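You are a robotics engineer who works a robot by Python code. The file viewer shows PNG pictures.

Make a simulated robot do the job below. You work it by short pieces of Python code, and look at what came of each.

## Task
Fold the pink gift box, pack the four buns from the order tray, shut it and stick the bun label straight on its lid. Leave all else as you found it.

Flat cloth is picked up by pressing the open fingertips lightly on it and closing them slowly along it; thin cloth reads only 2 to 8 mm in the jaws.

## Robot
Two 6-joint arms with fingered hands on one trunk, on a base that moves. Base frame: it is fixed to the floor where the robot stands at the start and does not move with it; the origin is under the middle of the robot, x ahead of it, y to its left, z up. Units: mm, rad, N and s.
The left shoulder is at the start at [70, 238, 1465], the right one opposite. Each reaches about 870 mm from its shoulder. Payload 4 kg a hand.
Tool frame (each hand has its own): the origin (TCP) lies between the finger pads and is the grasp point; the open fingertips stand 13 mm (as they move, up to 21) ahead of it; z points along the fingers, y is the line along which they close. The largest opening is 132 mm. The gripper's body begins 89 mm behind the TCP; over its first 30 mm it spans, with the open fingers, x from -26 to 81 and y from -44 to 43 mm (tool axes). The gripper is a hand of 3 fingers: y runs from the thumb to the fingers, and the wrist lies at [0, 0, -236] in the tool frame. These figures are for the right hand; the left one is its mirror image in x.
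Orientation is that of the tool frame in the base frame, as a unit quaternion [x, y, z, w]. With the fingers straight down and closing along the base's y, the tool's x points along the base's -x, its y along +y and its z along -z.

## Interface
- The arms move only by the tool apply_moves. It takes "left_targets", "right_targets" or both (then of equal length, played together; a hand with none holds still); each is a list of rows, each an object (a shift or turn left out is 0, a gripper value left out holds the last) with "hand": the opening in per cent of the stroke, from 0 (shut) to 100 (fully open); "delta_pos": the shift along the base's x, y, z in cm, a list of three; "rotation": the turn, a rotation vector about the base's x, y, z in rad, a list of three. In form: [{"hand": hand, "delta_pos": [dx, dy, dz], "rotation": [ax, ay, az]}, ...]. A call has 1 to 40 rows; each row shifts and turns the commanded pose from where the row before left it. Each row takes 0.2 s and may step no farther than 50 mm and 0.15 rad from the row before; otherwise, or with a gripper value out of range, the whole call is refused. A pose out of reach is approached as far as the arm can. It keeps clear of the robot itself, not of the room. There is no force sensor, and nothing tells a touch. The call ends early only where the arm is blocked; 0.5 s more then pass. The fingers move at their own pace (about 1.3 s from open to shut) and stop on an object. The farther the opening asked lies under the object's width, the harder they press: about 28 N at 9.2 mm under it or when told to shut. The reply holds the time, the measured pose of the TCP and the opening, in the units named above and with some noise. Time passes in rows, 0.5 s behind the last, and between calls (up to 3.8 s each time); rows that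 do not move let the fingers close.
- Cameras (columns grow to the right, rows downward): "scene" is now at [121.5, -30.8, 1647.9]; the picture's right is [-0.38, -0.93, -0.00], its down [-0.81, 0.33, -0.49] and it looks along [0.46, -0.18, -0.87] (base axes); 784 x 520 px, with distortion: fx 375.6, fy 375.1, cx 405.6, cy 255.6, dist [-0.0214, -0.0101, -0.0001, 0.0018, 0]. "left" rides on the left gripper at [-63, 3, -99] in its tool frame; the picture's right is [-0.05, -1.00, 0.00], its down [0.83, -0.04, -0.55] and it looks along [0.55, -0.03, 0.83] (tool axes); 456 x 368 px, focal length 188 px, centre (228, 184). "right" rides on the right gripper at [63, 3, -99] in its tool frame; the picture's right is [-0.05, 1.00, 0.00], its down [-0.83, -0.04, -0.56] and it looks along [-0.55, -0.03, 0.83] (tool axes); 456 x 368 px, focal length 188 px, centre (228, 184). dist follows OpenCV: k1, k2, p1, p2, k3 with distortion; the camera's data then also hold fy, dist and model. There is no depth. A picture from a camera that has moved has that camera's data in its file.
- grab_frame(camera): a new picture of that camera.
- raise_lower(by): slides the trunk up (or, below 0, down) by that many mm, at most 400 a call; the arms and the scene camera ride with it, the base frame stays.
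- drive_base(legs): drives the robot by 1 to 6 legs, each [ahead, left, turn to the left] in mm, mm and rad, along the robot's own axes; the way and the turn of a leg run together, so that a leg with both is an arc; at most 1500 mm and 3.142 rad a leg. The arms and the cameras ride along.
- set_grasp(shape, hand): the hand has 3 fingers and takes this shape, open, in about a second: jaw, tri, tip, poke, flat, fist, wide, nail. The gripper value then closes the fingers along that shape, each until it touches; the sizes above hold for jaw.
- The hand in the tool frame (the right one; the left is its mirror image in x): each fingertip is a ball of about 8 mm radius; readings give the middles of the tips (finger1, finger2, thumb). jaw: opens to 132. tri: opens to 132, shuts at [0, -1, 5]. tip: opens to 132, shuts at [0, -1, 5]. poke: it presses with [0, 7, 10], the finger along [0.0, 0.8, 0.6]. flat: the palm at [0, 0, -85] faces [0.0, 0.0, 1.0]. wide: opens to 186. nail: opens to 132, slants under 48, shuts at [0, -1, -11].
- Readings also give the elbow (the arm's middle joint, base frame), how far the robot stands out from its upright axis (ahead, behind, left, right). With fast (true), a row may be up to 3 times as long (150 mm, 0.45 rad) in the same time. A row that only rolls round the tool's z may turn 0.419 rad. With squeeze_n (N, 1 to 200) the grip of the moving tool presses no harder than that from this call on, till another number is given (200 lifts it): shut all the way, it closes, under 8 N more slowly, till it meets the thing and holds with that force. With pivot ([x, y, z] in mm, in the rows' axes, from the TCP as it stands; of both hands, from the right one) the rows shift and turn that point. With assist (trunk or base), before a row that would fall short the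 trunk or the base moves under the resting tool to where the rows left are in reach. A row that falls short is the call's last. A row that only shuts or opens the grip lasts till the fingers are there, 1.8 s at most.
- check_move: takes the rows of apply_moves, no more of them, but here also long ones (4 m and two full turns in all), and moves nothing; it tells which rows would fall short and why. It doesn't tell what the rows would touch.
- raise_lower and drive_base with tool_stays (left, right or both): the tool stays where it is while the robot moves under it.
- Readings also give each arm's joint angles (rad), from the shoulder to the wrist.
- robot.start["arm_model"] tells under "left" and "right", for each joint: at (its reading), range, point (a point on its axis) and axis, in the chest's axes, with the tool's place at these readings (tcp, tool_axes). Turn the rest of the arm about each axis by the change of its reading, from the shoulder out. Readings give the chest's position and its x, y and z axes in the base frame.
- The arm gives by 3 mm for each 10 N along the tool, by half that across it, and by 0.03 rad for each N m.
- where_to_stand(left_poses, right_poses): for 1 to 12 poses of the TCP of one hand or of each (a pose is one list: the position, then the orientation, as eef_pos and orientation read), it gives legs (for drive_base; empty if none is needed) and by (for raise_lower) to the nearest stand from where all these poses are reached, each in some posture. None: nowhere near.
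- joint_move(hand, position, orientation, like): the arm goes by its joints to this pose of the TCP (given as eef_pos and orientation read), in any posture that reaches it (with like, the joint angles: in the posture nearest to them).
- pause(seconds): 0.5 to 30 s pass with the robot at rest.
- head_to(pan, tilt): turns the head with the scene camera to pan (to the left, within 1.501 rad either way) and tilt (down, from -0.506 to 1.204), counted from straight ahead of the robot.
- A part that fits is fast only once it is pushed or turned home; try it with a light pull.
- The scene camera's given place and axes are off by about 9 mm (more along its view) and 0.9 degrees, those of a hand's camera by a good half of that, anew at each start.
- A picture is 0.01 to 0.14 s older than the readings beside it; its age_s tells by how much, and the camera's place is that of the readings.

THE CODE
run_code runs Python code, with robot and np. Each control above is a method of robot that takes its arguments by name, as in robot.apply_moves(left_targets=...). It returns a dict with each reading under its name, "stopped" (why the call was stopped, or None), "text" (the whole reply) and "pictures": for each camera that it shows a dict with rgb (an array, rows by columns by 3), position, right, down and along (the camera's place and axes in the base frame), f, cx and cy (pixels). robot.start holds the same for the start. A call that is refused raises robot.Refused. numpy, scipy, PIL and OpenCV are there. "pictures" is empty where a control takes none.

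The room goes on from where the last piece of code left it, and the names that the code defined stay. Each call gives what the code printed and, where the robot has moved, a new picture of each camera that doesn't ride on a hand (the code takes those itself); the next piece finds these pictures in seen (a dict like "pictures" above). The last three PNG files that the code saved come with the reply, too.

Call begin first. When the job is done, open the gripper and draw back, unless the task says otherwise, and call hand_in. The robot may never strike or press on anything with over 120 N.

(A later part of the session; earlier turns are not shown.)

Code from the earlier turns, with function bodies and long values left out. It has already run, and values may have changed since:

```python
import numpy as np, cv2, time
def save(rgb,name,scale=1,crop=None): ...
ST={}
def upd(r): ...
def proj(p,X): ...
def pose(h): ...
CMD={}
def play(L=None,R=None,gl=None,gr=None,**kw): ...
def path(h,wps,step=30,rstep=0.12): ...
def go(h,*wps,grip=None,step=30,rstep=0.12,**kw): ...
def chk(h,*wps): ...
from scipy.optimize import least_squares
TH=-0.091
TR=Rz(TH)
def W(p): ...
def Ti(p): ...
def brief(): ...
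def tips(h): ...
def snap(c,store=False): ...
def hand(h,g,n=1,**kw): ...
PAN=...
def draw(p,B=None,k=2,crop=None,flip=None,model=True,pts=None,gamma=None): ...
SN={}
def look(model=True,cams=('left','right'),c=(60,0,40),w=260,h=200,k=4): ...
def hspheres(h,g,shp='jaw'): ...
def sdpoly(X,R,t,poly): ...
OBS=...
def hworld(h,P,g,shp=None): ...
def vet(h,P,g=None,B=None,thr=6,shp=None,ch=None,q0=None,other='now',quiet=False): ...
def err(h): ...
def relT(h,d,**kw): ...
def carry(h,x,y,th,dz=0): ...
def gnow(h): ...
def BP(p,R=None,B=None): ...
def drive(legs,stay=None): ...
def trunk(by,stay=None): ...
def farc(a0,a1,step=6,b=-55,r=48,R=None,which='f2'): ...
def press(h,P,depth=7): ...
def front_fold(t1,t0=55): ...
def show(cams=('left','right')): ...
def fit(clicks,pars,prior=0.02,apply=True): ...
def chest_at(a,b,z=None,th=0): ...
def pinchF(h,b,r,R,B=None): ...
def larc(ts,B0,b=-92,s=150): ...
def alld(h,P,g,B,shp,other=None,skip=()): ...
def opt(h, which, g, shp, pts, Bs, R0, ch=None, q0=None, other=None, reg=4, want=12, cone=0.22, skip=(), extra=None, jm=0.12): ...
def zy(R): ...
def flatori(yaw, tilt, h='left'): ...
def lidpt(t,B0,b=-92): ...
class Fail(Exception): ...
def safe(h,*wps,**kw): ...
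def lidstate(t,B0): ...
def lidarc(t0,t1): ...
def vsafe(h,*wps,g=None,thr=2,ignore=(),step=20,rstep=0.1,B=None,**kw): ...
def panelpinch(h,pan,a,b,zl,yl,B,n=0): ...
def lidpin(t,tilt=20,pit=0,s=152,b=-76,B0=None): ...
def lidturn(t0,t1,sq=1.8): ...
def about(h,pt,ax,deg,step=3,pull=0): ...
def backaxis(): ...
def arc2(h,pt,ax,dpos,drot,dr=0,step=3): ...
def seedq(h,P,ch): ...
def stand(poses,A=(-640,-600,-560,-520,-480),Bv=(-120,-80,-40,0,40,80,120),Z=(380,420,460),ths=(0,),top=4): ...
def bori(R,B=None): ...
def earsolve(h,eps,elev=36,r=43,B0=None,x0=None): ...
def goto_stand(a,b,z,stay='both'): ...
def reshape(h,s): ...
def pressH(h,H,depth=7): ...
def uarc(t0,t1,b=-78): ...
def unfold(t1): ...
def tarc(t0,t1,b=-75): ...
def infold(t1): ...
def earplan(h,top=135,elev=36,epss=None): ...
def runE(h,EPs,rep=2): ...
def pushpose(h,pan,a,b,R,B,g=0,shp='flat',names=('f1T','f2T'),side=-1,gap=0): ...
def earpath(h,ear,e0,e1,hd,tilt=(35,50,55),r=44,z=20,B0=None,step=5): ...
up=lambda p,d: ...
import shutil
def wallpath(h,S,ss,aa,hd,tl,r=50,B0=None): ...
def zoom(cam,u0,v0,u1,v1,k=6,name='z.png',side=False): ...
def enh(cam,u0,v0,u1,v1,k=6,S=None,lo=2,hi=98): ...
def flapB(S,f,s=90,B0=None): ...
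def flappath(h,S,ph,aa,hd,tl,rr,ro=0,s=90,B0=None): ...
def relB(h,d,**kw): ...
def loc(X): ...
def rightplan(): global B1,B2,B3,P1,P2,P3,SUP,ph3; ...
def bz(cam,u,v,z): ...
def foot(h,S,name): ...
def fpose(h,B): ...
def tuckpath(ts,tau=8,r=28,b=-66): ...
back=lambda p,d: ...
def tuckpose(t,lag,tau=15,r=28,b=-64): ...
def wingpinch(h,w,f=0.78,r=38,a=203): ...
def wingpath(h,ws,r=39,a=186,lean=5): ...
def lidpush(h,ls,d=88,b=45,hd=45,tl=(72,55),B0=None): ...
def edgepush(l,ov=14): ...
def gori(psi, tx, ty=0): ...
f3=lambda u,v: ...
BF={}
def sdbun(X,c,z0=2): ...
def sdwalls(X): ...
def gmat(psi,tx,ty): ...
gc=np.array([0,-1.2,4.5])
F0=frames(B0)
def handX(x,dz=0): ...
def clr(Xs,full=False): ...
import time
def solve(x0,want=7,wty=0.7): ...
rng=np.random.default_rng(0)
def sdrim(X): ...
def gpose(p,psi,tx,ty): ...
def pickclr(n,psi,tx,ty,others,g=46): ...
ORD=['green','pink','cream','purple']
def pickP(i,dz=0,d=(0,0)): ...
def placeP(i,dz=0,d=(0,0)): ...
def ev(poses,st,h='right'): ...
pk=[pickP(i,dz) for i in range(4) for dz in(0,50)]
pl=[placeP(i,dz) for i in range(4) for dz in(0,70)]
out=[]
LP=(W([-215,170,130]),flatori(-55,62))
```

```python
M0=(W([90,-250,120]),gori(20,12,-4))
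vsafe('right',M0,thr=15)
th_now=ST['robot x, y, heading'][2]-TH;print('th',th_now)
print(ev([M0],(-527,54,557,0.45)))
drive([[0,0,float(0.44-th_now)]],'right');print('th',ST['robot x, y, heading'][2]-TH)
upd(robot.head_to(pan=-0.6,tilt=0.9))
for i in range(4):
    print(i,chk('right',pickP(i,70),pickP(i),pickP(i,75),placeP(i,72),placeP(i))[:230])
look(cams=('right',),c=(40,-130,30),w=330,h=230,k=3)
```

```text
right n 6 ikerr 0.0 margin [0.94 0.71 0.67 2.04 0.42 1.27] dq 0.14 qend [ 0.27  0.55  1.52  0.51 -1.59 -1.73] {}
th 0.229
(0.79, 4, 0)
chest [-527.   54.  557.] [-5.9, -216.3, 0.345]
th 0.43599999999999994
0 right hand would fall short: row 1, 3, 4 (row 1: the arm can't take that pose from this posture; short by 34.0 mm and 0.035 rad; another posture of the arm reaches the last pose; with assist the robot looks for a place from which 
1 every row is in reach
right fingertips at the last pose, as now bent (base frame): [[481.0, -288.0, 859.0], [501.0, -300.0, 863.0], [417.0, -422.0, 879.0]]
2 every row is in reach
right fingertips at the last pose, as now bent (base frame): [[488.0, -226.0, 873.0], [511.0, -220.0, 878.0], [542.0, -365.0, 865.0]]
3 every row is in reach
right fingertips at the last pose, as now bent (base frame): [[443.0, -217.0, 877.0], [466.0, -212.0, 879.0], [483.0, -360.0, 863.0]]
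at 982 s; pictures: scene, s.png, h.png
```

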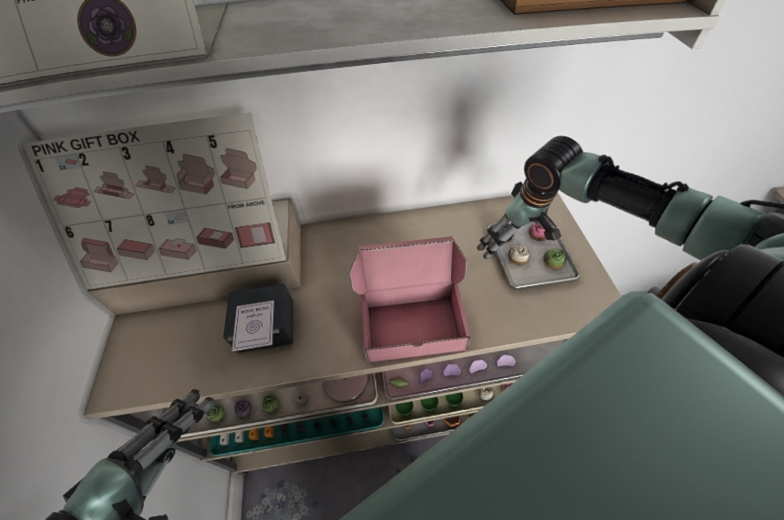

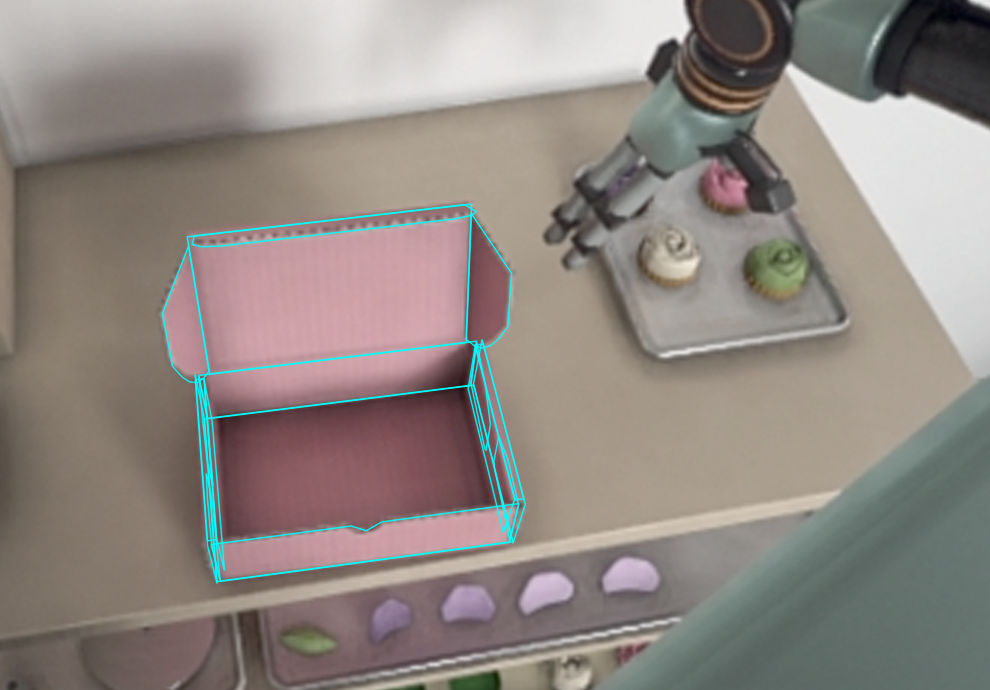

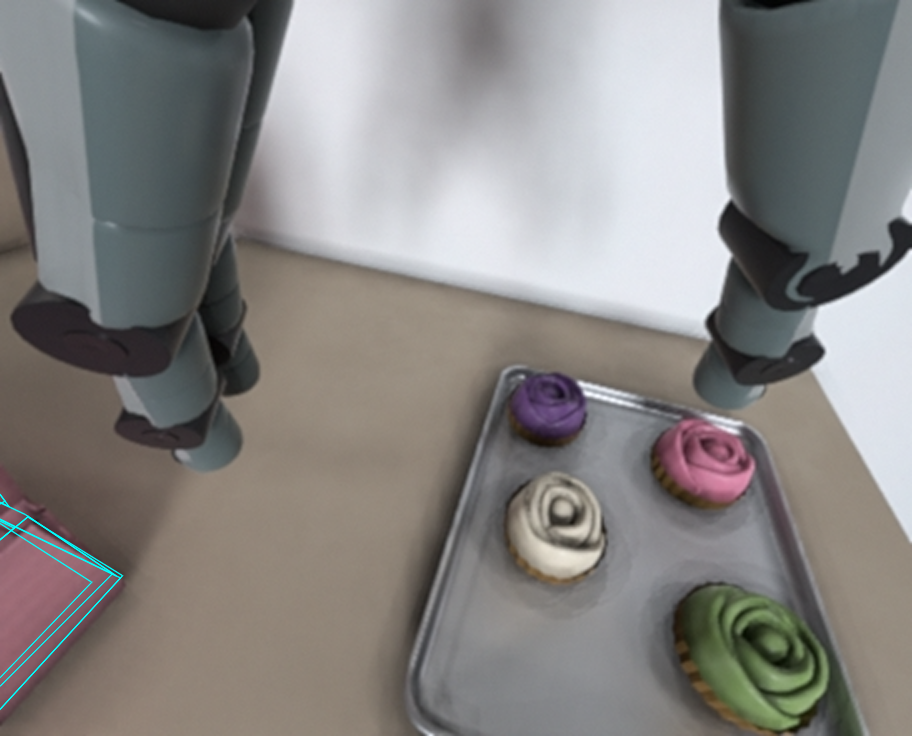

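```python
for dz in(0,20,45,70):
    vet('right',path('right',[pickP(0,70,(20,60)),pickP(0,dz)],10,0.05),46,thr=-99)
    print(dz,chk('right',pickP(0,70,(20,60)),pickP(0,dz))[:200])
for i in range(1,4):
    vet('right',path('right',[pickP(i,70),pickP(i,0)],10,0.05),46,thr=-99)
for i in range(0,4):
    vet('right',path('right',[placeP(i,72),placeP(i,0)],10,0.05),41,thr=8)
```

```text
right n 17 ikerr 0.2 margin [0.85 1.2  0.86 1.76 0.79 1.15] dq 0.04 qend [-0.29  1.04  1.27  1.1  -0.89 -1.85] {}
0 every row is in reach
right fingertips at the last pose, as now bent (base frame): [[526.0, -631.0, 859.0], [548.0, -623.0, 865.0], [587.0, -766.0, 879.0]]
right n 16 ikerr 0.1 margin [0.8  1.27 0.86 1.7  0.79 1.21] dq 0.04 qend [-0.35  1.13  1.33  1.16 -0.87 -1.79] {}
20 every row is in reach
right fingertips at the last pose, as now bent (base frame): [[526.0, -631.0, 879.0], [548.0, -623.0, 885.0], [587.0, -766.0, 899.0]]
right n 14 ikerr 0.0 margin [0.69 1.27 0.86 1.6  0.79 1.29] dq 0.04 qend [-0.46  1.26  1.4   1.26 -0.82 -1.72] {}
45 every row is in reach
right fingertips at the last pose, as now bent (base frame): [[526.0, -631.0, 904.0], [548.0, -623.0, 910.0], [587.0, -766.0, 924.0]]
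right n 14 ikerr 0.3 margin [0.39 0.99 0.86 1.32 0.79 1.38] dq 0.16 qend [-0.76  1.57  1.46  1.54 -0.57 -1.63] {}
70 right hand would fall short: row 2 (row 2: the arm can't take that pose from this posture; short by 14.0 mm and 0.0 rad; the last pose is in reach with the trunk moved by 50.0 mm; with assist the robo
right n 22 ikerr 0.0 margin [0.99 0.98 0.26 1.87 0.73 0.53] dq 0.07 qend [ 0.43  0.8   0.61  0.78 -1.11 -2.47] {}
right n 13 ikerr 0.0 margin [0.98 1.02 0.75 1.63 0.78 0.9 ] dq 0.1 qend [ 0.05  0.86  1.1   1.08 -1.19 -2.1 ] {}
right n 17 ikerr 0.0 margin [1.04 0.93 0.15 1.91 0.57 1.31] dq 0.11 qend [ 0.62  0.68  0.5   0.69 -1.22 -1.69] {}
right n 31 ikerr 0.1 margin [0.99 0.23 0.57 1.94 0.17 1.68] dq 0.06 qend [-0.02  0.07  1.74 -0.17 -1.61 -0.86] {'lid': (-9.8, 'f2M', 11), 'wR': (-10.6, 'f2P', 9), 'tuck': (-12.2, 'palm', 13), 'B': (6.7, 'f2D', 30), 'table': (4.7, 'f1T', 30), 'base': (2.6, 'f1T', 30), 'pR': (6.9, 'thM', 30), 'iR': (6.9, 'thM', 30)}
right n 34 ikerr 0.1 margin [0.98 0.21 0.49 1.93 0.05 1.68] dq 0.05 qend [-0.1   0.04  1.83 -0.14 -1.73 -0.73] {'wR': (-9.6, 'f1P', 9), 'lid': (2.7, 'f2D', 11), 'table': (5.7, 'f1T', 33), 'base': (3.4, 'f1T', 33), 'F': (6.0, 'thM', 33), 'pR': (7.4, 'thM', 33), 'iR': (7.4, 'thM', 33)}
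right n 37 ikerr 0.2 margin [0.99 0.27 0.62 1.92 0.28 1.51] dq 0.04 qend [ 0.01  0.11  1.7   0.17 -1.51 -1.49] {'wR': (-11.0, 'f2P', 9), 'lid': (-9.5, 'f2D', 13), 'tuck': (-21.9, 'palm', 19), 'pL': (6.5, 'f2M', 36), 'iL': (6.4, 'f2M', 36), 'base': (7.7, 'thT', 36)}
right n 40 ikerr 0.2 margin [0.98 0.22 0.54 1.91 0.14 1.61] dq 0.04 qend [-0.05  0.06  1.78  0.16 -1.64 -1.39] {'wR': (-9.4, 'f2M', 9), 'lid': (-1.4, 'f2D', 11), 'tuck': (-1.2, 'palm', 15), 'F': (3.2, 'f1M', 39), 'pL': (4.4, 'f2M', 39), 'iL': (4.3, 'f2M', 39), 'base': (6.5, 'thT', 39)}
at 982 s; pictures: scene
```

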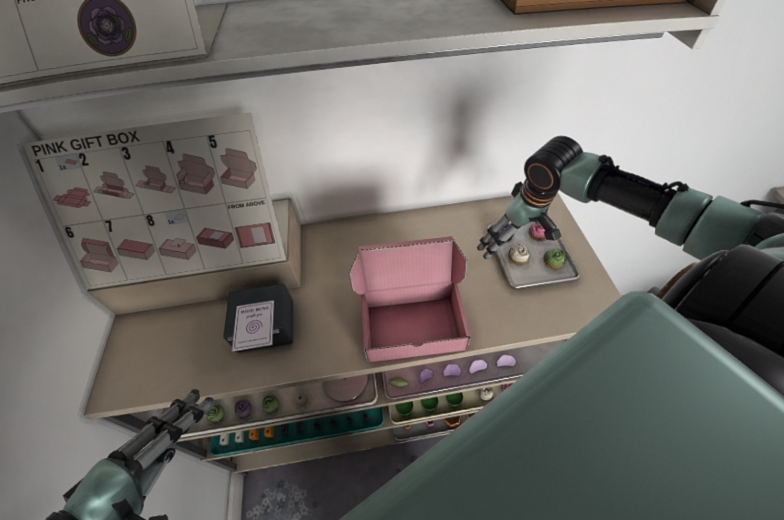

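```python
def rimpts(c,z=18.7,r=24.4,n=24):
    tt=np.linspace(0,2*np.pi,n,endpoint=False);return np.c_[c[0]+r*np.cos(tt),c[1]+r*np.sin(tt),tt*0+z]
def bunlook(names,extra=None,crop=(110,60,350,300),k=4,model=False):
    p=SN['right']=snap('right');pts=[rimpts(BF[n]) for n in names]+([extra] if extra is not None else [])
    im=draw(p,k=k,crop=crop,model=model,pts=np.vstack(pts) if pts else None);save(im,'b.png');return p
OBS0=dict(OBS)
for k in('buns','buns2'): OBS[k]=([1000,0,0],[1001,1,1])
OBS['tray']=([24,-418,-5],[220,-250,2])
def bunclear(P,g,names,pos=None):
    w=[99,99]
    for p in P:
        X,r,N=hworld('right',p,g,'jaw');w[0]=min(w[0],(sdrim(X)-r).min())
        for n in names: w[1]=min(w[1],(sdbun(X,(pos or BF)[n])-r).min())
    return np.round(w,1)
hand('right',46,1,squeeze_n=200)
wps=[pickP(0,65,(15,50)),pickP(0,40)]
print(bunclear(path('right',wps,8,0.05),46,ORD))
vsafe('right',*wps,thr=8,step=20);hand('right',None,2)
brief();bunlook(ORD,crop=(60,20,400,330),k=3)
```

```text
[37.6 19.8]
right n 7 ikerr 0.0 margin [0.72 1.29 0.88 1.63 0.83 1.27] dq 0.07 qend [-0.44  1.23  1.39  1.24 -0.83 -1.73] {}
l [-231.7  319.   234.8] z [ 0.76 -0.44 -0.47] y [ 0.41 -0.24  0.88] w 0.0 err [ 0.  -0.3  0.1] 0.002 j [-0.47  0.46  2.39  1.09 -0.97 -0.74]
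r [  78.3 -373.    64.4] z [ 0.26  0.   -0.97] y [-0.42  0.9  -0.11] w 60.1 err [ 0.1  0.9 -0.3] 0.004 j [-0.49  1.27  1.42  1.25 -0.79 -1.69]
at 987 s; pictures: scene, b.png
```

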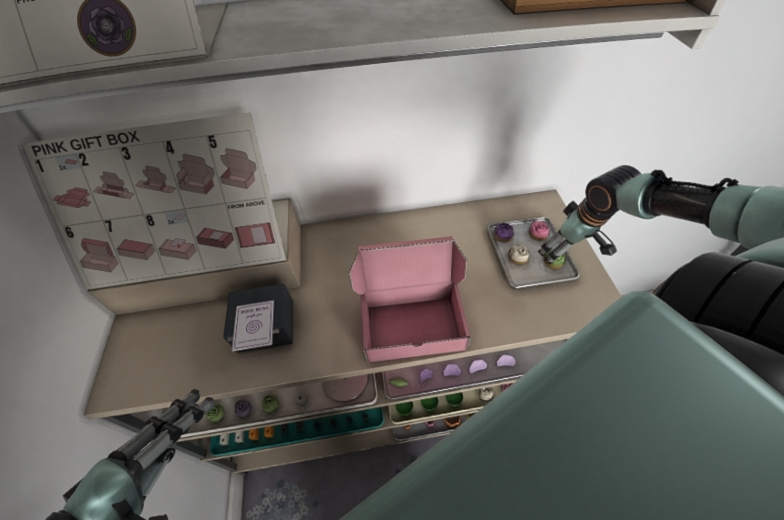

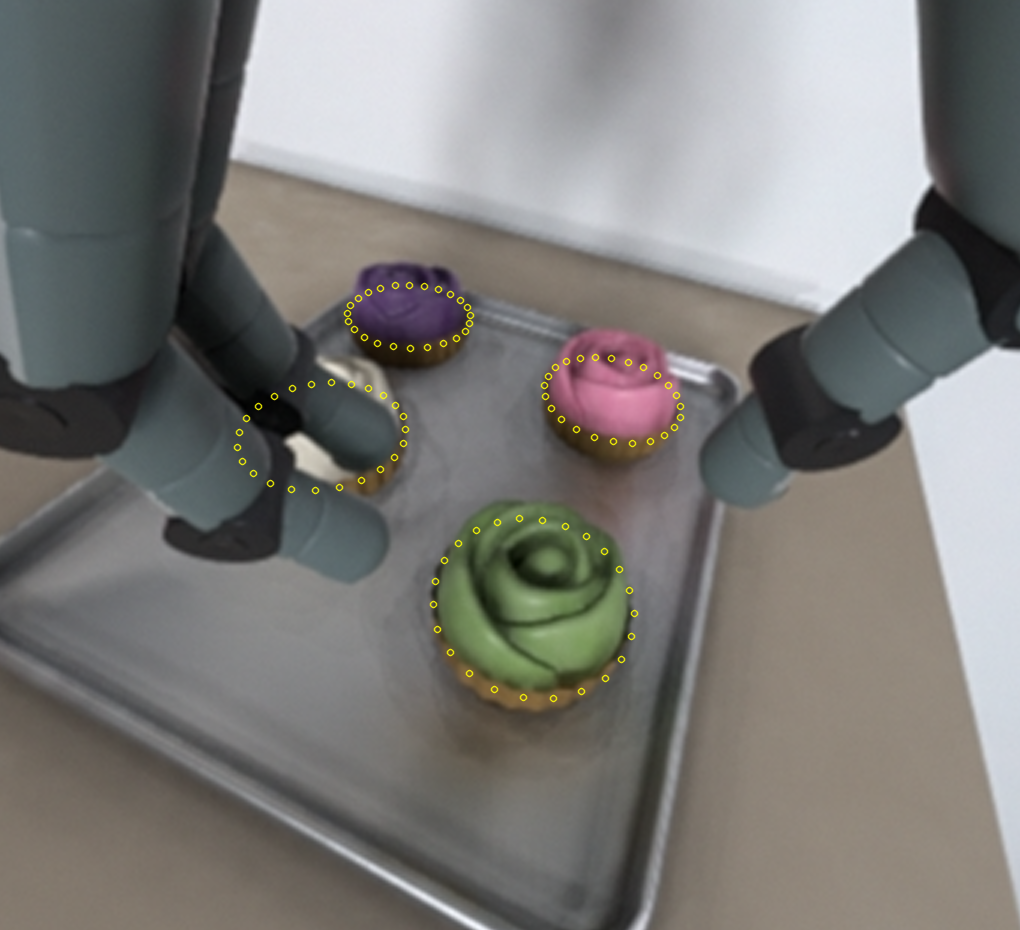

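```python
BF['green']=BF['green']+[0.8,0.2]
safe('right',pickP(0,10),pickP(0,0),step=7);hand('right',None,1)
print(err('right').round(1),tips('right').round(1))
hand('right',0,1,squeeze_n=4);hand('right',None,3)
print('w',ST['right_grip_width'],err('right').round(1),ST['right_fingertips'])
bunlook(['green'],crop=(100,60,360,290),k=3);shutil.copy('b.png','b0.png')
relT('right',[0,0,20],step=5);hand('right',None,2)
print('w',ST['right_grip_width'],err('right').round(1),ST['right_fingertips'])
def heldpts():
    p,R=pose('right');return rimpts(Ti(p+R.apply(gc))[:2],Ti(p+R.apply(gc))[2]-1.8)
bunlook([],heldpts(),crop=(100,60,360,290),k=3)
```

```text
[-0.5  0.6  1.8] [[  53.8 -343.9   14.8]
 [  74.4 -333.6   20.6]
 [  96.7 -408.2   26.9]]
w 6.6 [-0.4  2.1  0.2] [[12.0, 9.4, 6.9], [-12.1, 11.9, 6.1], [0.4, -18.1, 4.0]]
w 1.7 [-1.   1.3 -0.4] [[12.7, 3.7, 6.0], [-12.4, 5.3, 6.3], [0.0, -16.2, 3.8]]
at 995 s; pictures: scene, b0.png, b.png
```

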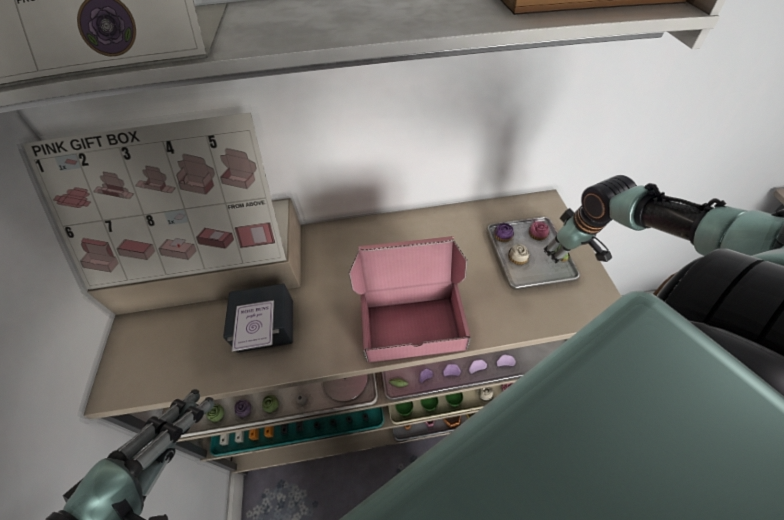

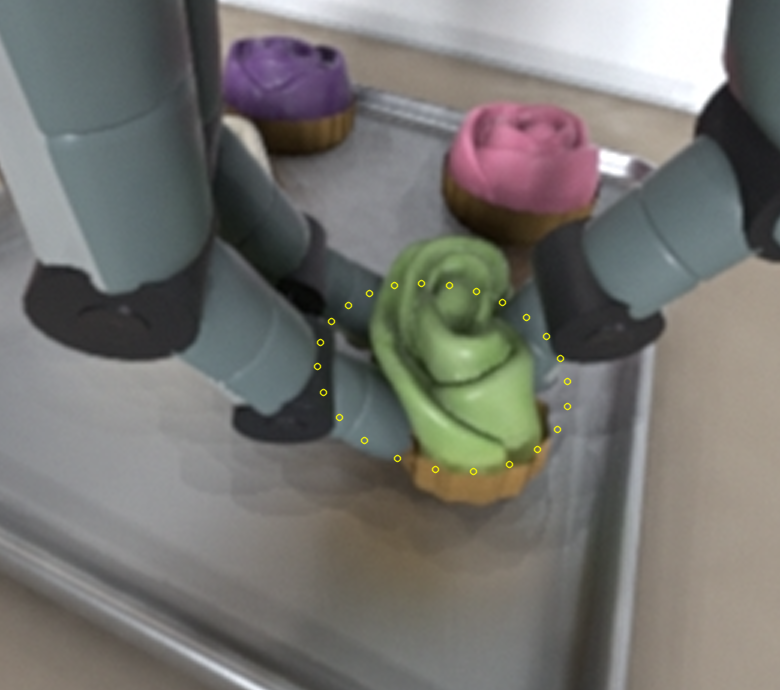

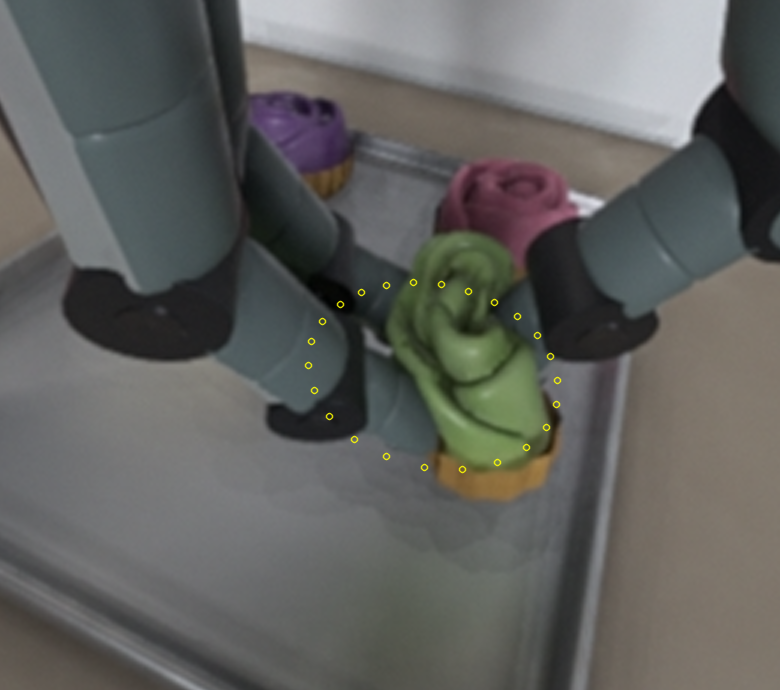

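```python
P=path('right',[pickP(0,0.5)],7)
play(R=P,gr=[6,12,18][:len(P)])
play(R=[CMD['right']]*4,gr=[26,34,41,46]);hand('right',None,2)
print('w',ST['right_grip_width'],err('right').round(1),ST['right_fingertips'])
bunlook(['green'],crop=(100,60,360,290),k=3);shutil.copy('b.png','b0.png')
upd(robot.pause(seconds=5))
bunlook(['green'],crop=(100,60,360,290),k=3)
```

```text
w 60.1 [-0.9  2.   0.7] [[12.0, 40.3, 5.3], [-11.8, 38.9, 4.7], [0.5, -38.9, 3.7]]
at 1005 s; pictures: scene, b0.png, b.png
```

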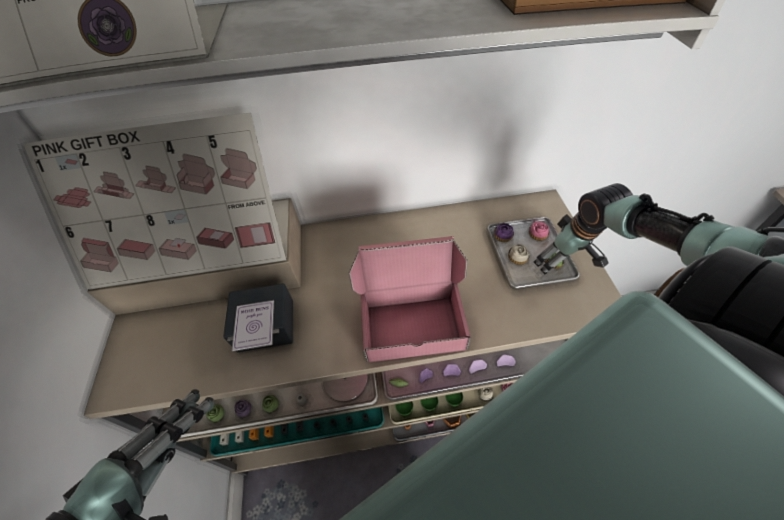

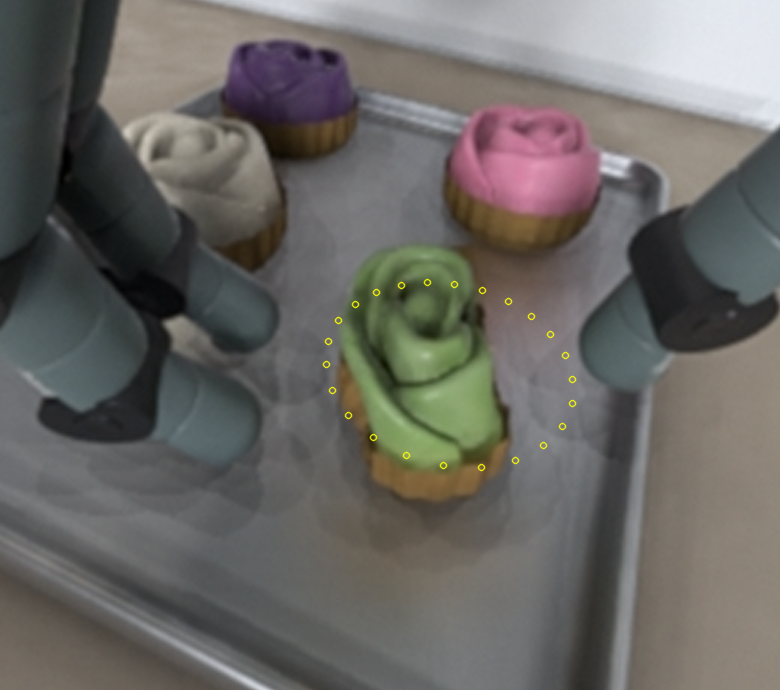

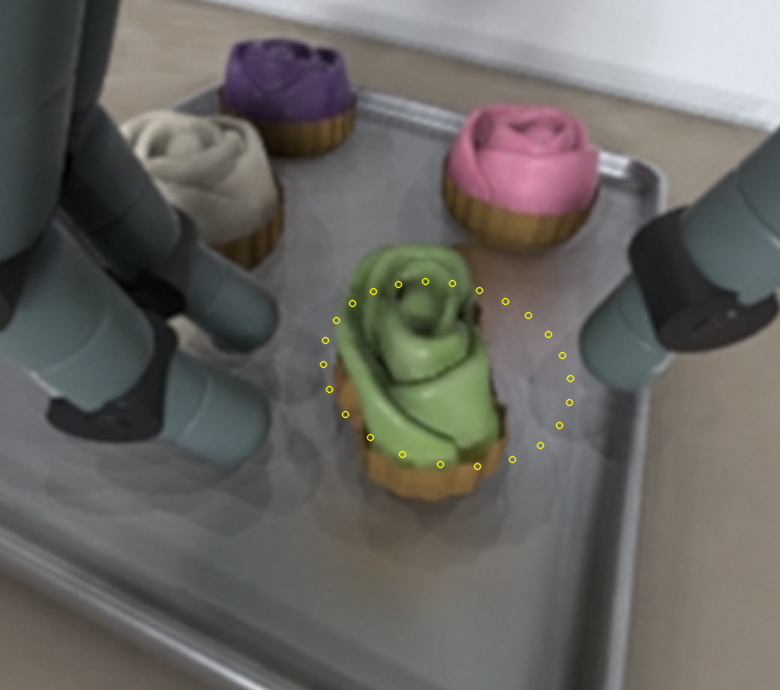

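```python
hand('right',60,1)
safe('right',pickP(0,40),step=10);hand('right',100,1)
upd(robot.pause(seconds=30))
GV=[snap('right')]
for P in [(W([105,-355,62]),gori(20,-12,-8)),(W([70,-345,70]),gori(-60,25,0))]:
    try:
        vsafe('right',up(CMD['right'],[0,10,5]),P,thr=8,step=20);hand('right',None,2);GV.append(snap('right'))
    except Fail as e: print(e)
ims=[]
for p in GV:
    u=proj(p,W([[80,-372,20]]))[0];cr=(int(u[0]-55),int(u[1]-55),int(u[0]+55),int(u[1]+55))
    ims.append(draw(p,k=5,crop=cr,model=False,pts=rimpts([80,-372])))
save(np.hstack([cv2.resize(i,(550,550)) for i in ims]),'g.png')
```

```text
right n 6 ikerr 0.1 margin [0.7  0.94 0.55 1.64 0.41 1.09] dq 0.24 qend [ 0.38  0.76  0.9   0.5  -1.59 -1.91] {}
right n 16 ikerr 0.2 margin [0.95 0.93 0.58 2.17 0.39 1.12] dq 0.13 qend [-0.2   0.93  1.58  0.49 -1.36  0.01] {}
at 1046 s; pictures: scene, g.png
```

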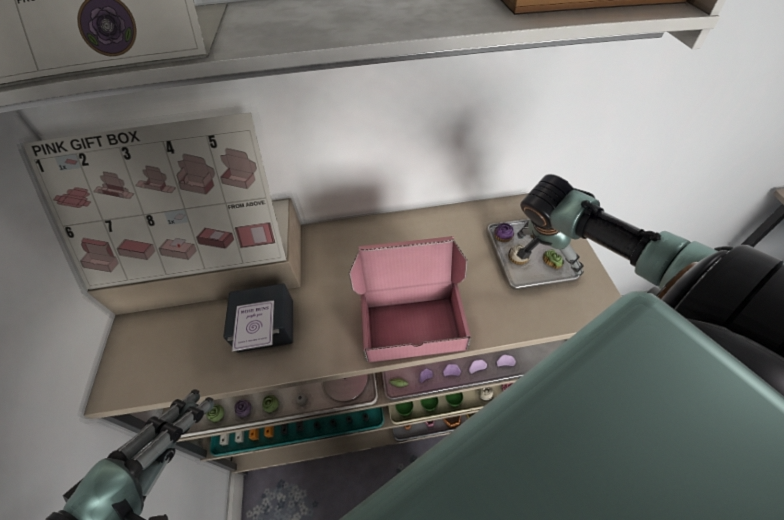

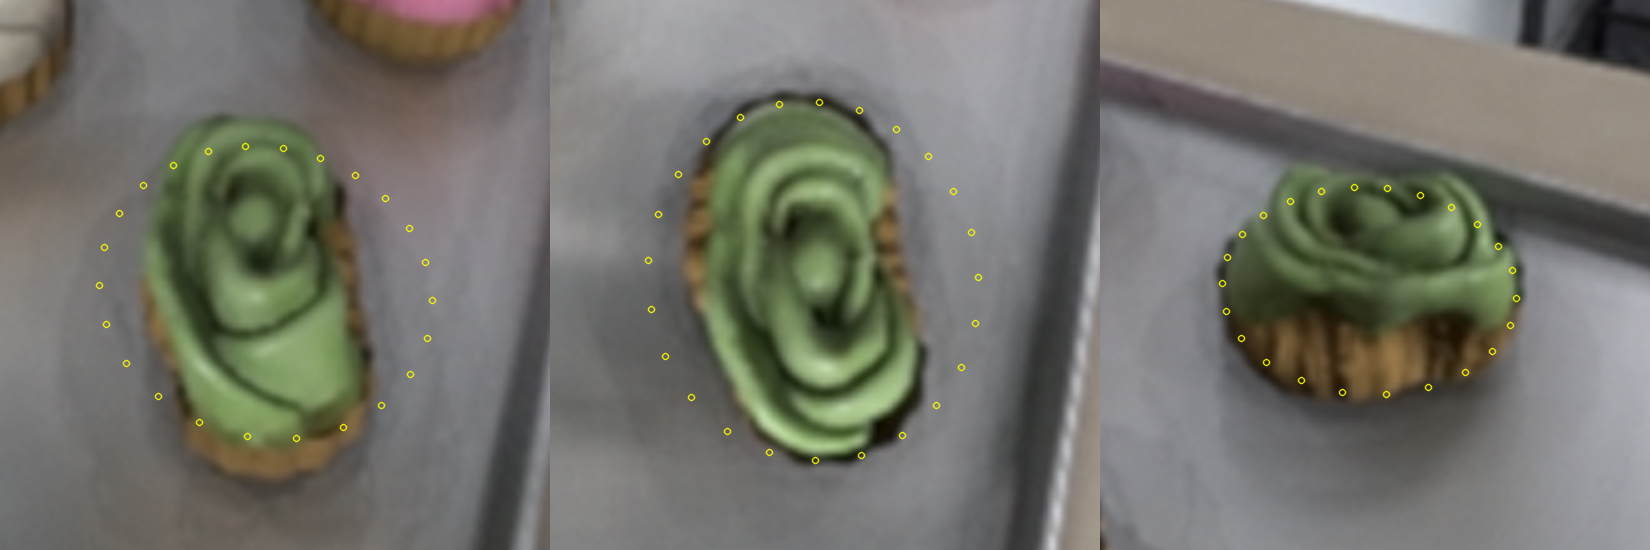

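```python
GZ=17.5
SG={g:hspheres('right',g,'jaw')[0] for g in(40,27)}
GREL=[40,40,40,27]
def clr(Xs):
    out=[]
    for i,x in enumerate(Xs):
        S=SG[GREL[i]];X=(S[:,:3]-gc)@gmat(*x[2:5]).T+[x[0],x[1],GZ];r=S[:,3];d=[sdwalls(X)-r]
        for j in range(i): d.append(sdbun(X,Xs[j],1)-r)
        for k in('lid','tuck','wL','wR'): d.append(sdpoly(X,*F0[k],PAN[k][3])-r-3)
        out.append(np.array(d))
    return out
def solve(x0,want=7,wty=0.9):
    tgt=x0.reshape(4,5).copy()
    def f(x):
        Xs=x.reshape(4,5);r=[np.maximum(0,want-d).max(1) for d in clr(Xs)]
        r.append([max(0,55-np.hypot(*(Xs[i,:2]-Xs[j,:2])))*2 for i in range(4) for j in range(i)])
        r+=[np.maximum(0,-24-Xs[:,0])*2,np.maximum(0,Xs[:,0]-32)*2,np.maximum(0,abs(Xs[:,4])-3.5)*wty*2,Xs[:,4]*0.1,(Xs[:,3]-7)*0.25,(Xs[:,:2]-tgt[:,:2]).ravel()*0.06,(Xs[:,2]-tgt[:,2])*0.01]
        return np.concatenate(r)
    s=least_squares(f,x0,x_scale=[5,5,10,5,5]*4,max_nfev=40,jac=lambda x:np.array([(f(x+d)-f(x-d))/0.6 for d in np.eye(20)*0.3]).T)
    return s.cost,s.x.reshape(4,5)
res=[];t0=time.time()
orders=[[(28,-38),(-24,-38),(28,34),(-24,34)],[(28,-38),(-24,-38),(-24,34),(28,34)],[(-24,-38),(28,34),(-24,34),(28,-38)],[(28,-38),(28,34),(-24,34),(-24,-38)]]
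for k in range(24):
    x0=np.array([[a,b,rng.uniform(-35,35),7,0] for a,b in orders[k%4]],float)
    c,X=solve(x0.ravel());res.append((c,X))
    if time.time()-t0>60: break
res.sort(key=lambda r:r[0])
for c,X in res[:8]: print(round(c,1),X.round().astype(int).tolist(),[round(float(d.min()),1) for d in clr(X)])
```

```text
14.7 [[31, -35, -10, 9, -4], [-24, -40, -22, 9, -4], [30, 31, 33, 17, -4], [-24, 31, 3, 7, 2]] [5.4, 5.2, 5.7, 4.5]
16.8 [[31, -33, 16, 7, -4], [-24, -34, 6, 5, -4], [30, 32, 34, 17, -4], [-24, 31, -23, 4, 4]] [6.0, 5.1, 5.2, 4.6]
28.4 [[30, -36, -10, 10, -4], [-24, -35, 3, 5, -4], [31, 31, 33, 16, -3], [-24, 32, 12, 6, 1]] [5.2, 3.9, 5.6, 3.2]
30.9 [[31, -37, -9, 8, -4], [-24, -38, -23, 7, -3], [-24, 28, -29, 2, 1], [31, 32, 5, 7, 2]] [3.9, 6.1, 2.7, 3.2]
42.5 [[-25, -42, -24, 8, -4], [33, 35, 29, 18, 4], [-25, 29, -25, 0, 4], [30, -34, 35, 14, -3]] [4.1, 4.5, 3.7, 3.1]
44.5 [[-25, -44, -27, 8, -4], [32, 32, 24, 12, 4], [-24, 28, -24, 2, 4], [29, -36, 36, 14, -4]] [2.5, 4.1, 4.3, 3.2]
44.6 [[32, -34, 13, 6, -4], [-24, -43, -22, 12, -4], [-24, 31, 2, 8, 4], [32, 33, 26, 10, 0]] [5.3, 3.1, 1.7, 5.7]
48.4 [[-25, -44, -27, 7, -4], [33, 35, 28, 17, 4], [-22, 30, 16, 3, 4], [29, -36, 34, 12, -3]] [3.0, 3.8, 2.5, 3.5]
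at 1046 s; pictures: none, as the robot has not moved
```

```python
c,X=solve(np.array([[29,-38,-12,9,-3],[-24,-40,-22,8,-3],[32,31,24,11,4],[-23,31,10,5,3]],float).ravel());print(round(c,1),X.round().astype(int).tolist(),[round(float(d.min()),1) for d in clr(X)])
LAYB=X.copy();LAYA=res[0][1].copy()
BF['green']=np.array([80,-371.])
for L_ in(LAYA,LAYB):
  LAY=L_;ORD=['cream','pink','purple','green']
  for i,n in enumerate(ORD[:3]):
    print(n,LAY[i].round(),[(psi,pickclr(n,psi,*LAY[i][3:],ORD[i+1:],g=44)) for psi in (-75,-60,-45,-30,-15,0,15,30,45,60,70)])
```

```text
17.6 [[30, -37, -12, 11, -4], [-24, -40, -23, 8, -4], [32, 32, 29, 14, 2], [-23, 31, 13, 4, 2]] [4.6, 5.2, 4.8, 5.1]
cream [ 31. -35. -10.   9.  -4.] [(-75, (7.2, -9.5)), (-60, (0.2, -7.2)), (-45, (-4.9, 2.5)), (-30, (-6.5, 10.4)), (-15, (-6.5, 8.6)), (0, (-6.4, 11.4)), (15, (-3.8, 18.2)), (30, (-2.7, 27.2)), (45, (-1.9, 26.9)), (60, (2.0, 19.5)), (70, (6.3, 13.8))]
pink [-24. -40. -22.   9.  -4.] [(-75, (-1.4, 18.9)), (-60, (-0.9, 22.9)), (-45, (1.6, 9.8)), (-30, (3.7, 1.1)), (-15, (2.1, 1.1)), (0, (1.8, 1.9)), (15, (2.1, 5.2)), (30, (3.7, 15.5)), (45, (7.4, 15.0)), (60, (7.7, 3.7)), (70, (5.8, -0.3))]
purple [30. 31. 33. 17. -4.] [(-75, (-7.9, 68.0)), (-60, (-7.9, 62.0)), (-45, (-5.8, 58.3)), (-30, (-2.5, 58.1)), (-15, (-1.4, 62.3)), (0, (-3.0, 70.2)), (15, (-6.7, 66.8)), (30, (-7.9, 54.9)), (45, (-1.9, 50.4)), (60, (-1.0, 53.2)), (70, (-0.5, 59.4))]
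cream [ 30. -37. -12.  11.  -4.] [(-75, (6.9, -9.4)), (-60, (-0.3, -6.7)), (-45, (-5.2, 2.9)), (-30, (-7.0, 10.5)), (-15, (-7.0, 8.6)), (0, (-6.9, 11.2)), (15, (-4.1, 17.8)), (30, (-2.3, 26.8)), (45, (-1.6, 26.9)), (60, (2.2, 19.7)), (70, (6.5, 14.0))]
pink [-24. -40. -23.   8.  -4.] [(-75, (-1.6, 19.0)), (-60, (-1.1, 23.4)), (-45, (1.4, 10.2)), (-30, (3.7, 1.3)), (-15, (2.1, 1.1)), (0, (1.8, 1.8)), (15, (2.1, 4.9)), (30, (3.7, 15.1)), (45, (7.4, 15.4)), (60, (7.7, 4.0)), (70, (5.8, -0.2))]
purple [32. 32. 29. 14.  2.] [(-75, (-3.4, 65.7)), (-60, (-3.4, 57.8)), (-45, (-2.2, 53.1)), (-30, (0.3, 53.2)), (-15, (1.1, 58.6)), (0, (-0.2, 68.1)), (15, (-2.7, 66.3)), (30, (-3.4, 57.6)), (45, (0.2, 55.8)), (60, (-2.3, 60.9)), (70, (-2.5, 66.5))]
at 1046 s; pictures: none, as the robot has not moved
```

```python
LAY=LAYB;PSI={'cream':68,'pink':45,'purple':-15,'green':25}
for i in range(3):
    print(chk('right',pickP(i,50),pickP(i),pickP(i,60))[:120])
vsafe('right',up(CMD['right'],[0,10,15]),pickP(0,55),thr=8,step=20)
hand('right',44,1,squeeze_n=200)
safe('right',pickP(0,32),step=12);hand('right',None,2)
brief();bunlook(['cream','pink','purple'],crop=(60,20,400,330),k=3)
```

```text
every row is in reach
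right fingertips at the last pose, as now bent (base frame): [[524.0, -597.0, 921.0], [535.0, -576
every row is in reach
right fingertips at the last pose, as now bent (base frame): [[594.0, -652.0, 922.0], [612.0, -637
every row is in reach
right fingertips at the last pose, as now bent (base frame): [[686.0, -541.0, 929.0], [708.0, -550
right n 24 ikerr 0.0 margin [0.76 1.11 0.85 1.67 0.61 0.4 ] dq 0.14 qend [-0.05  1.01  1.29  1.18 -1.21 -2.61] {}
l [-230.9  321.3  234.8] z [ 0.76 -0.44 -0.47] y [ 0.41 -0.23  0.88] w 0.0 err [0.8 2.  0.1] 0.0 j [-0.47  0.46  2.39  1.09 -0.97 -0.74]
r [ 102.9 -297.3   55.2] z [ 0.14  0.16 -0.98] y [-0.92  0.38 -0.07] w 57.2 err [-1.4 -0.8 -0.1] 0.003 j [-0.05  0.97  1.26  1.14 -1.18 -2.63]
at 1056 s; pictures: scene, b.png
```

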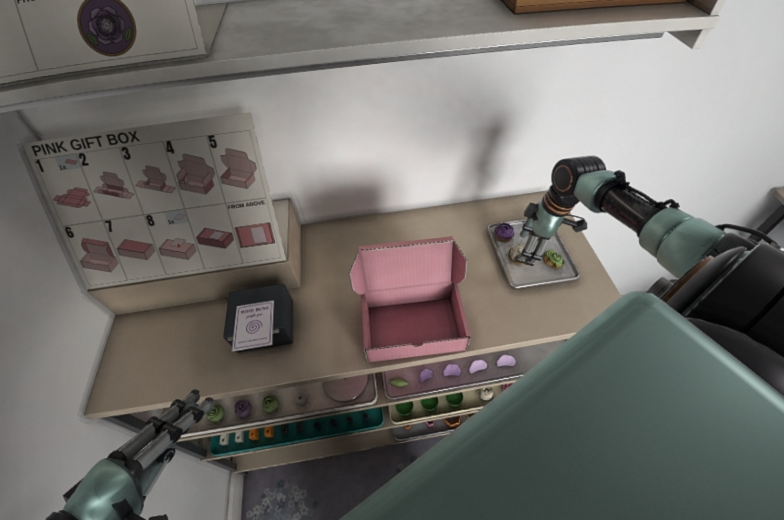

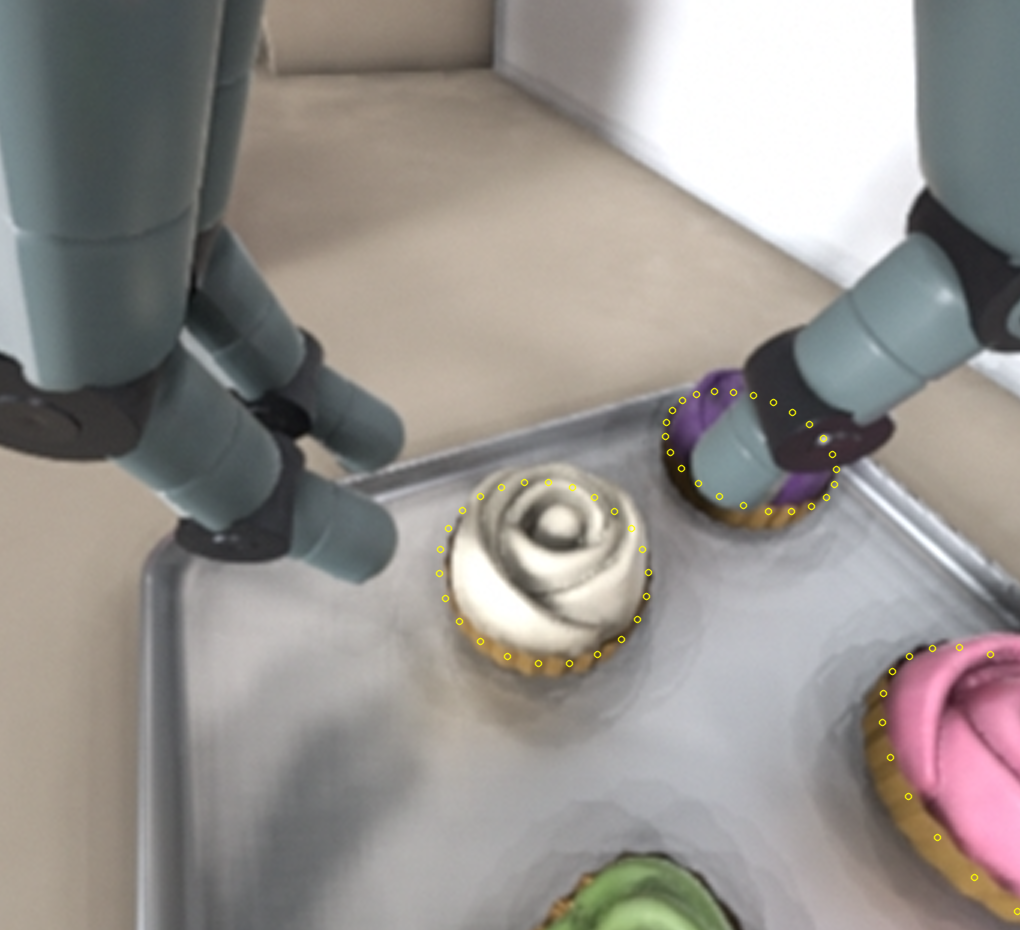

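```python
BF['cream']=BF['cream']+[0.8,0.0]
def settle(h,P,n=1):
    for _ in range(n):
        hand(h,None,1);e=pose(h)[0]-P[0]
        if np.linalg.norm(e)>1.0: go(h,(CMD[h][0]-np.clip(e,-4,4)*0.8,P[1]))
    return TR.inv().apply(pose(h)[0]-P[0]).round(1)
def bpic(**kw):
    p=SN['right']=snap('right');return draw(p,k=5,crop=(150,105,300,250),model=False,**kw)
safe('right',pickP(0,10),pickP(0,0),step=7)
print(settle('right',pickP(0,0)),tips('right').round(1),ST['right_fingertips'])
I0=bpic()
play(R=[CMD['right']]*2,gr=[38,32]);hand('right',None,1)
print('w',ST['right_grip_width'],ST['right_fingertips'])
I1=bpic()
relT('right',[0,0,7],step=2.5);hand('right',None,1)
print('w',ST['right_grip_width'],ST['right_fingertips'],tips('right').round(1))
I2=bpic();save(np.hstack([I0,I1,I2]),'b.png')
```

```text
[-1.3 -0.1  0.1] [[  65.  -293.    13.5]
 [  76.2 -271.7   17.8]
 [ 139.4 -309.8   22.8]] [[12.4, 37.9, 5.0], [-11.9, 35.2, 5.6], [-0.5, -37.8, 3.3]]
w 42.9 [[12.1, 29.5, 5.0], [-12.8, 29.5, 5.2], [0.7, -30.7, 3.4]]
w 42.9 [[12.1, 29.5, 5.0], [-12.8, 29.5, 5.2], [0.7, -30.7, 3.4]] [[  74.6 -296.2   20.1]
 [  83.5 -273.4   24.7]
 [ 134.1 -308.6   28.1]]
at 1064 s; pictures: scene
```

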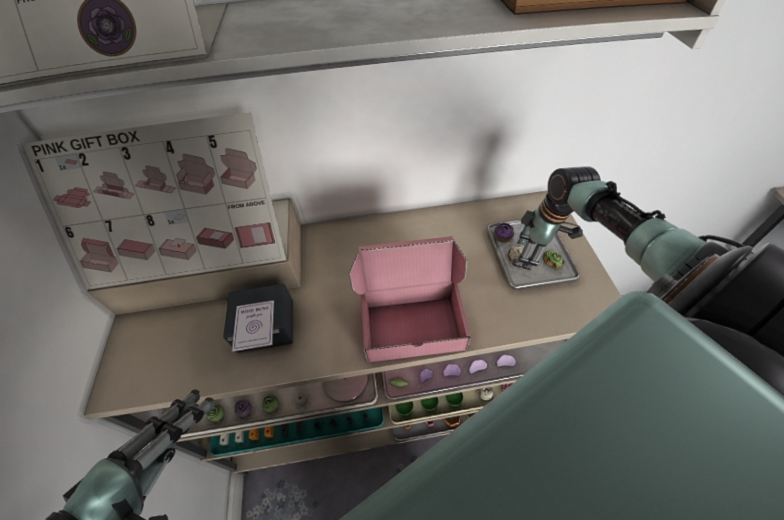

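```python
save(np.hstack([I0,I1,I2]),'b3x.png',scale=0.8)
import os;print(os.getcwd())
```

```text
/workdir/runs/start0
at 1064 s; pictures: b3x.png
```

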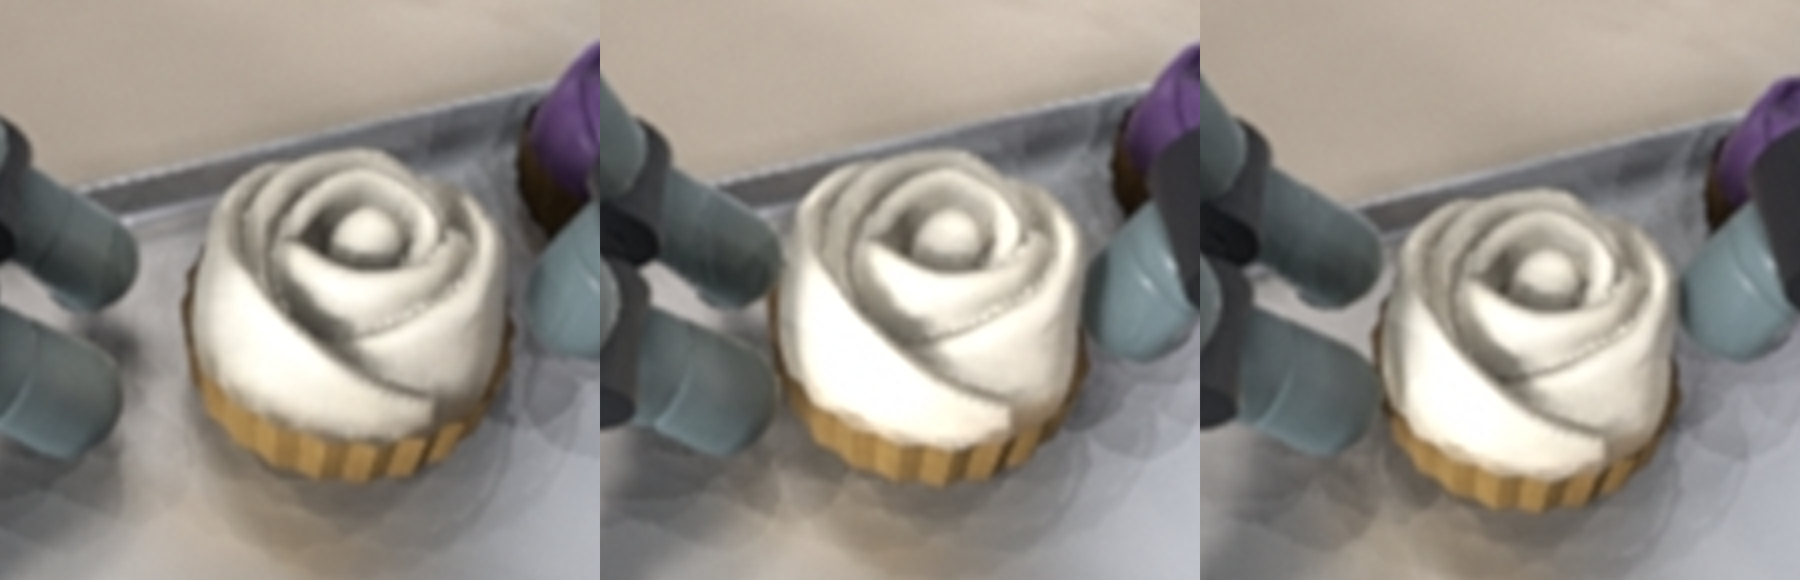

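```python
def trylift(i,g,dz0=0,g0=40):
    hand('right',g0,1);relT('right',[0,0,-7+dz0],step=3.5);hand('right',None,1)
    play(R=[CMD['right']]*2,gr=[(g0+g)/2,g]);hand('right',None,1)
    print('w',ST['right_grip_width'],ST['right_fingertips'],tips('right').round(1))
    I1=bpic()
    relT('right',[0,0,7],step=2.5);hand('right',None,1)
    print('w',ST['right_grip_width'],ST['right_fingertips'],tips('right').round(1))
    I2=bpic();save(np.hstack([I1,I2]),'b2x.png')
trylift(0,28,-0.5)
```

```text
w 36.5 [[12.1, 26.3, 5.2], [-11.8, 25.9, 5.0], [-0.5, -27.4, 5.1]] [[  78.3 -296.9   13.4]
 [  87.1 -275.2   18.3]
 [ 132.4 -305.6   19.7]]
w 36.7 [[12.2, 26.8, 5.3], [-11.8, 25.9, 5.0], [-0.5, -27.4, 5.1]] [[  77.4 -297.    21. ]
 [  86.8 -275.5   26. ]
 [ 132.  -305.8   27.4]]
at 1070 s; pictures: scene, b2x.png
```

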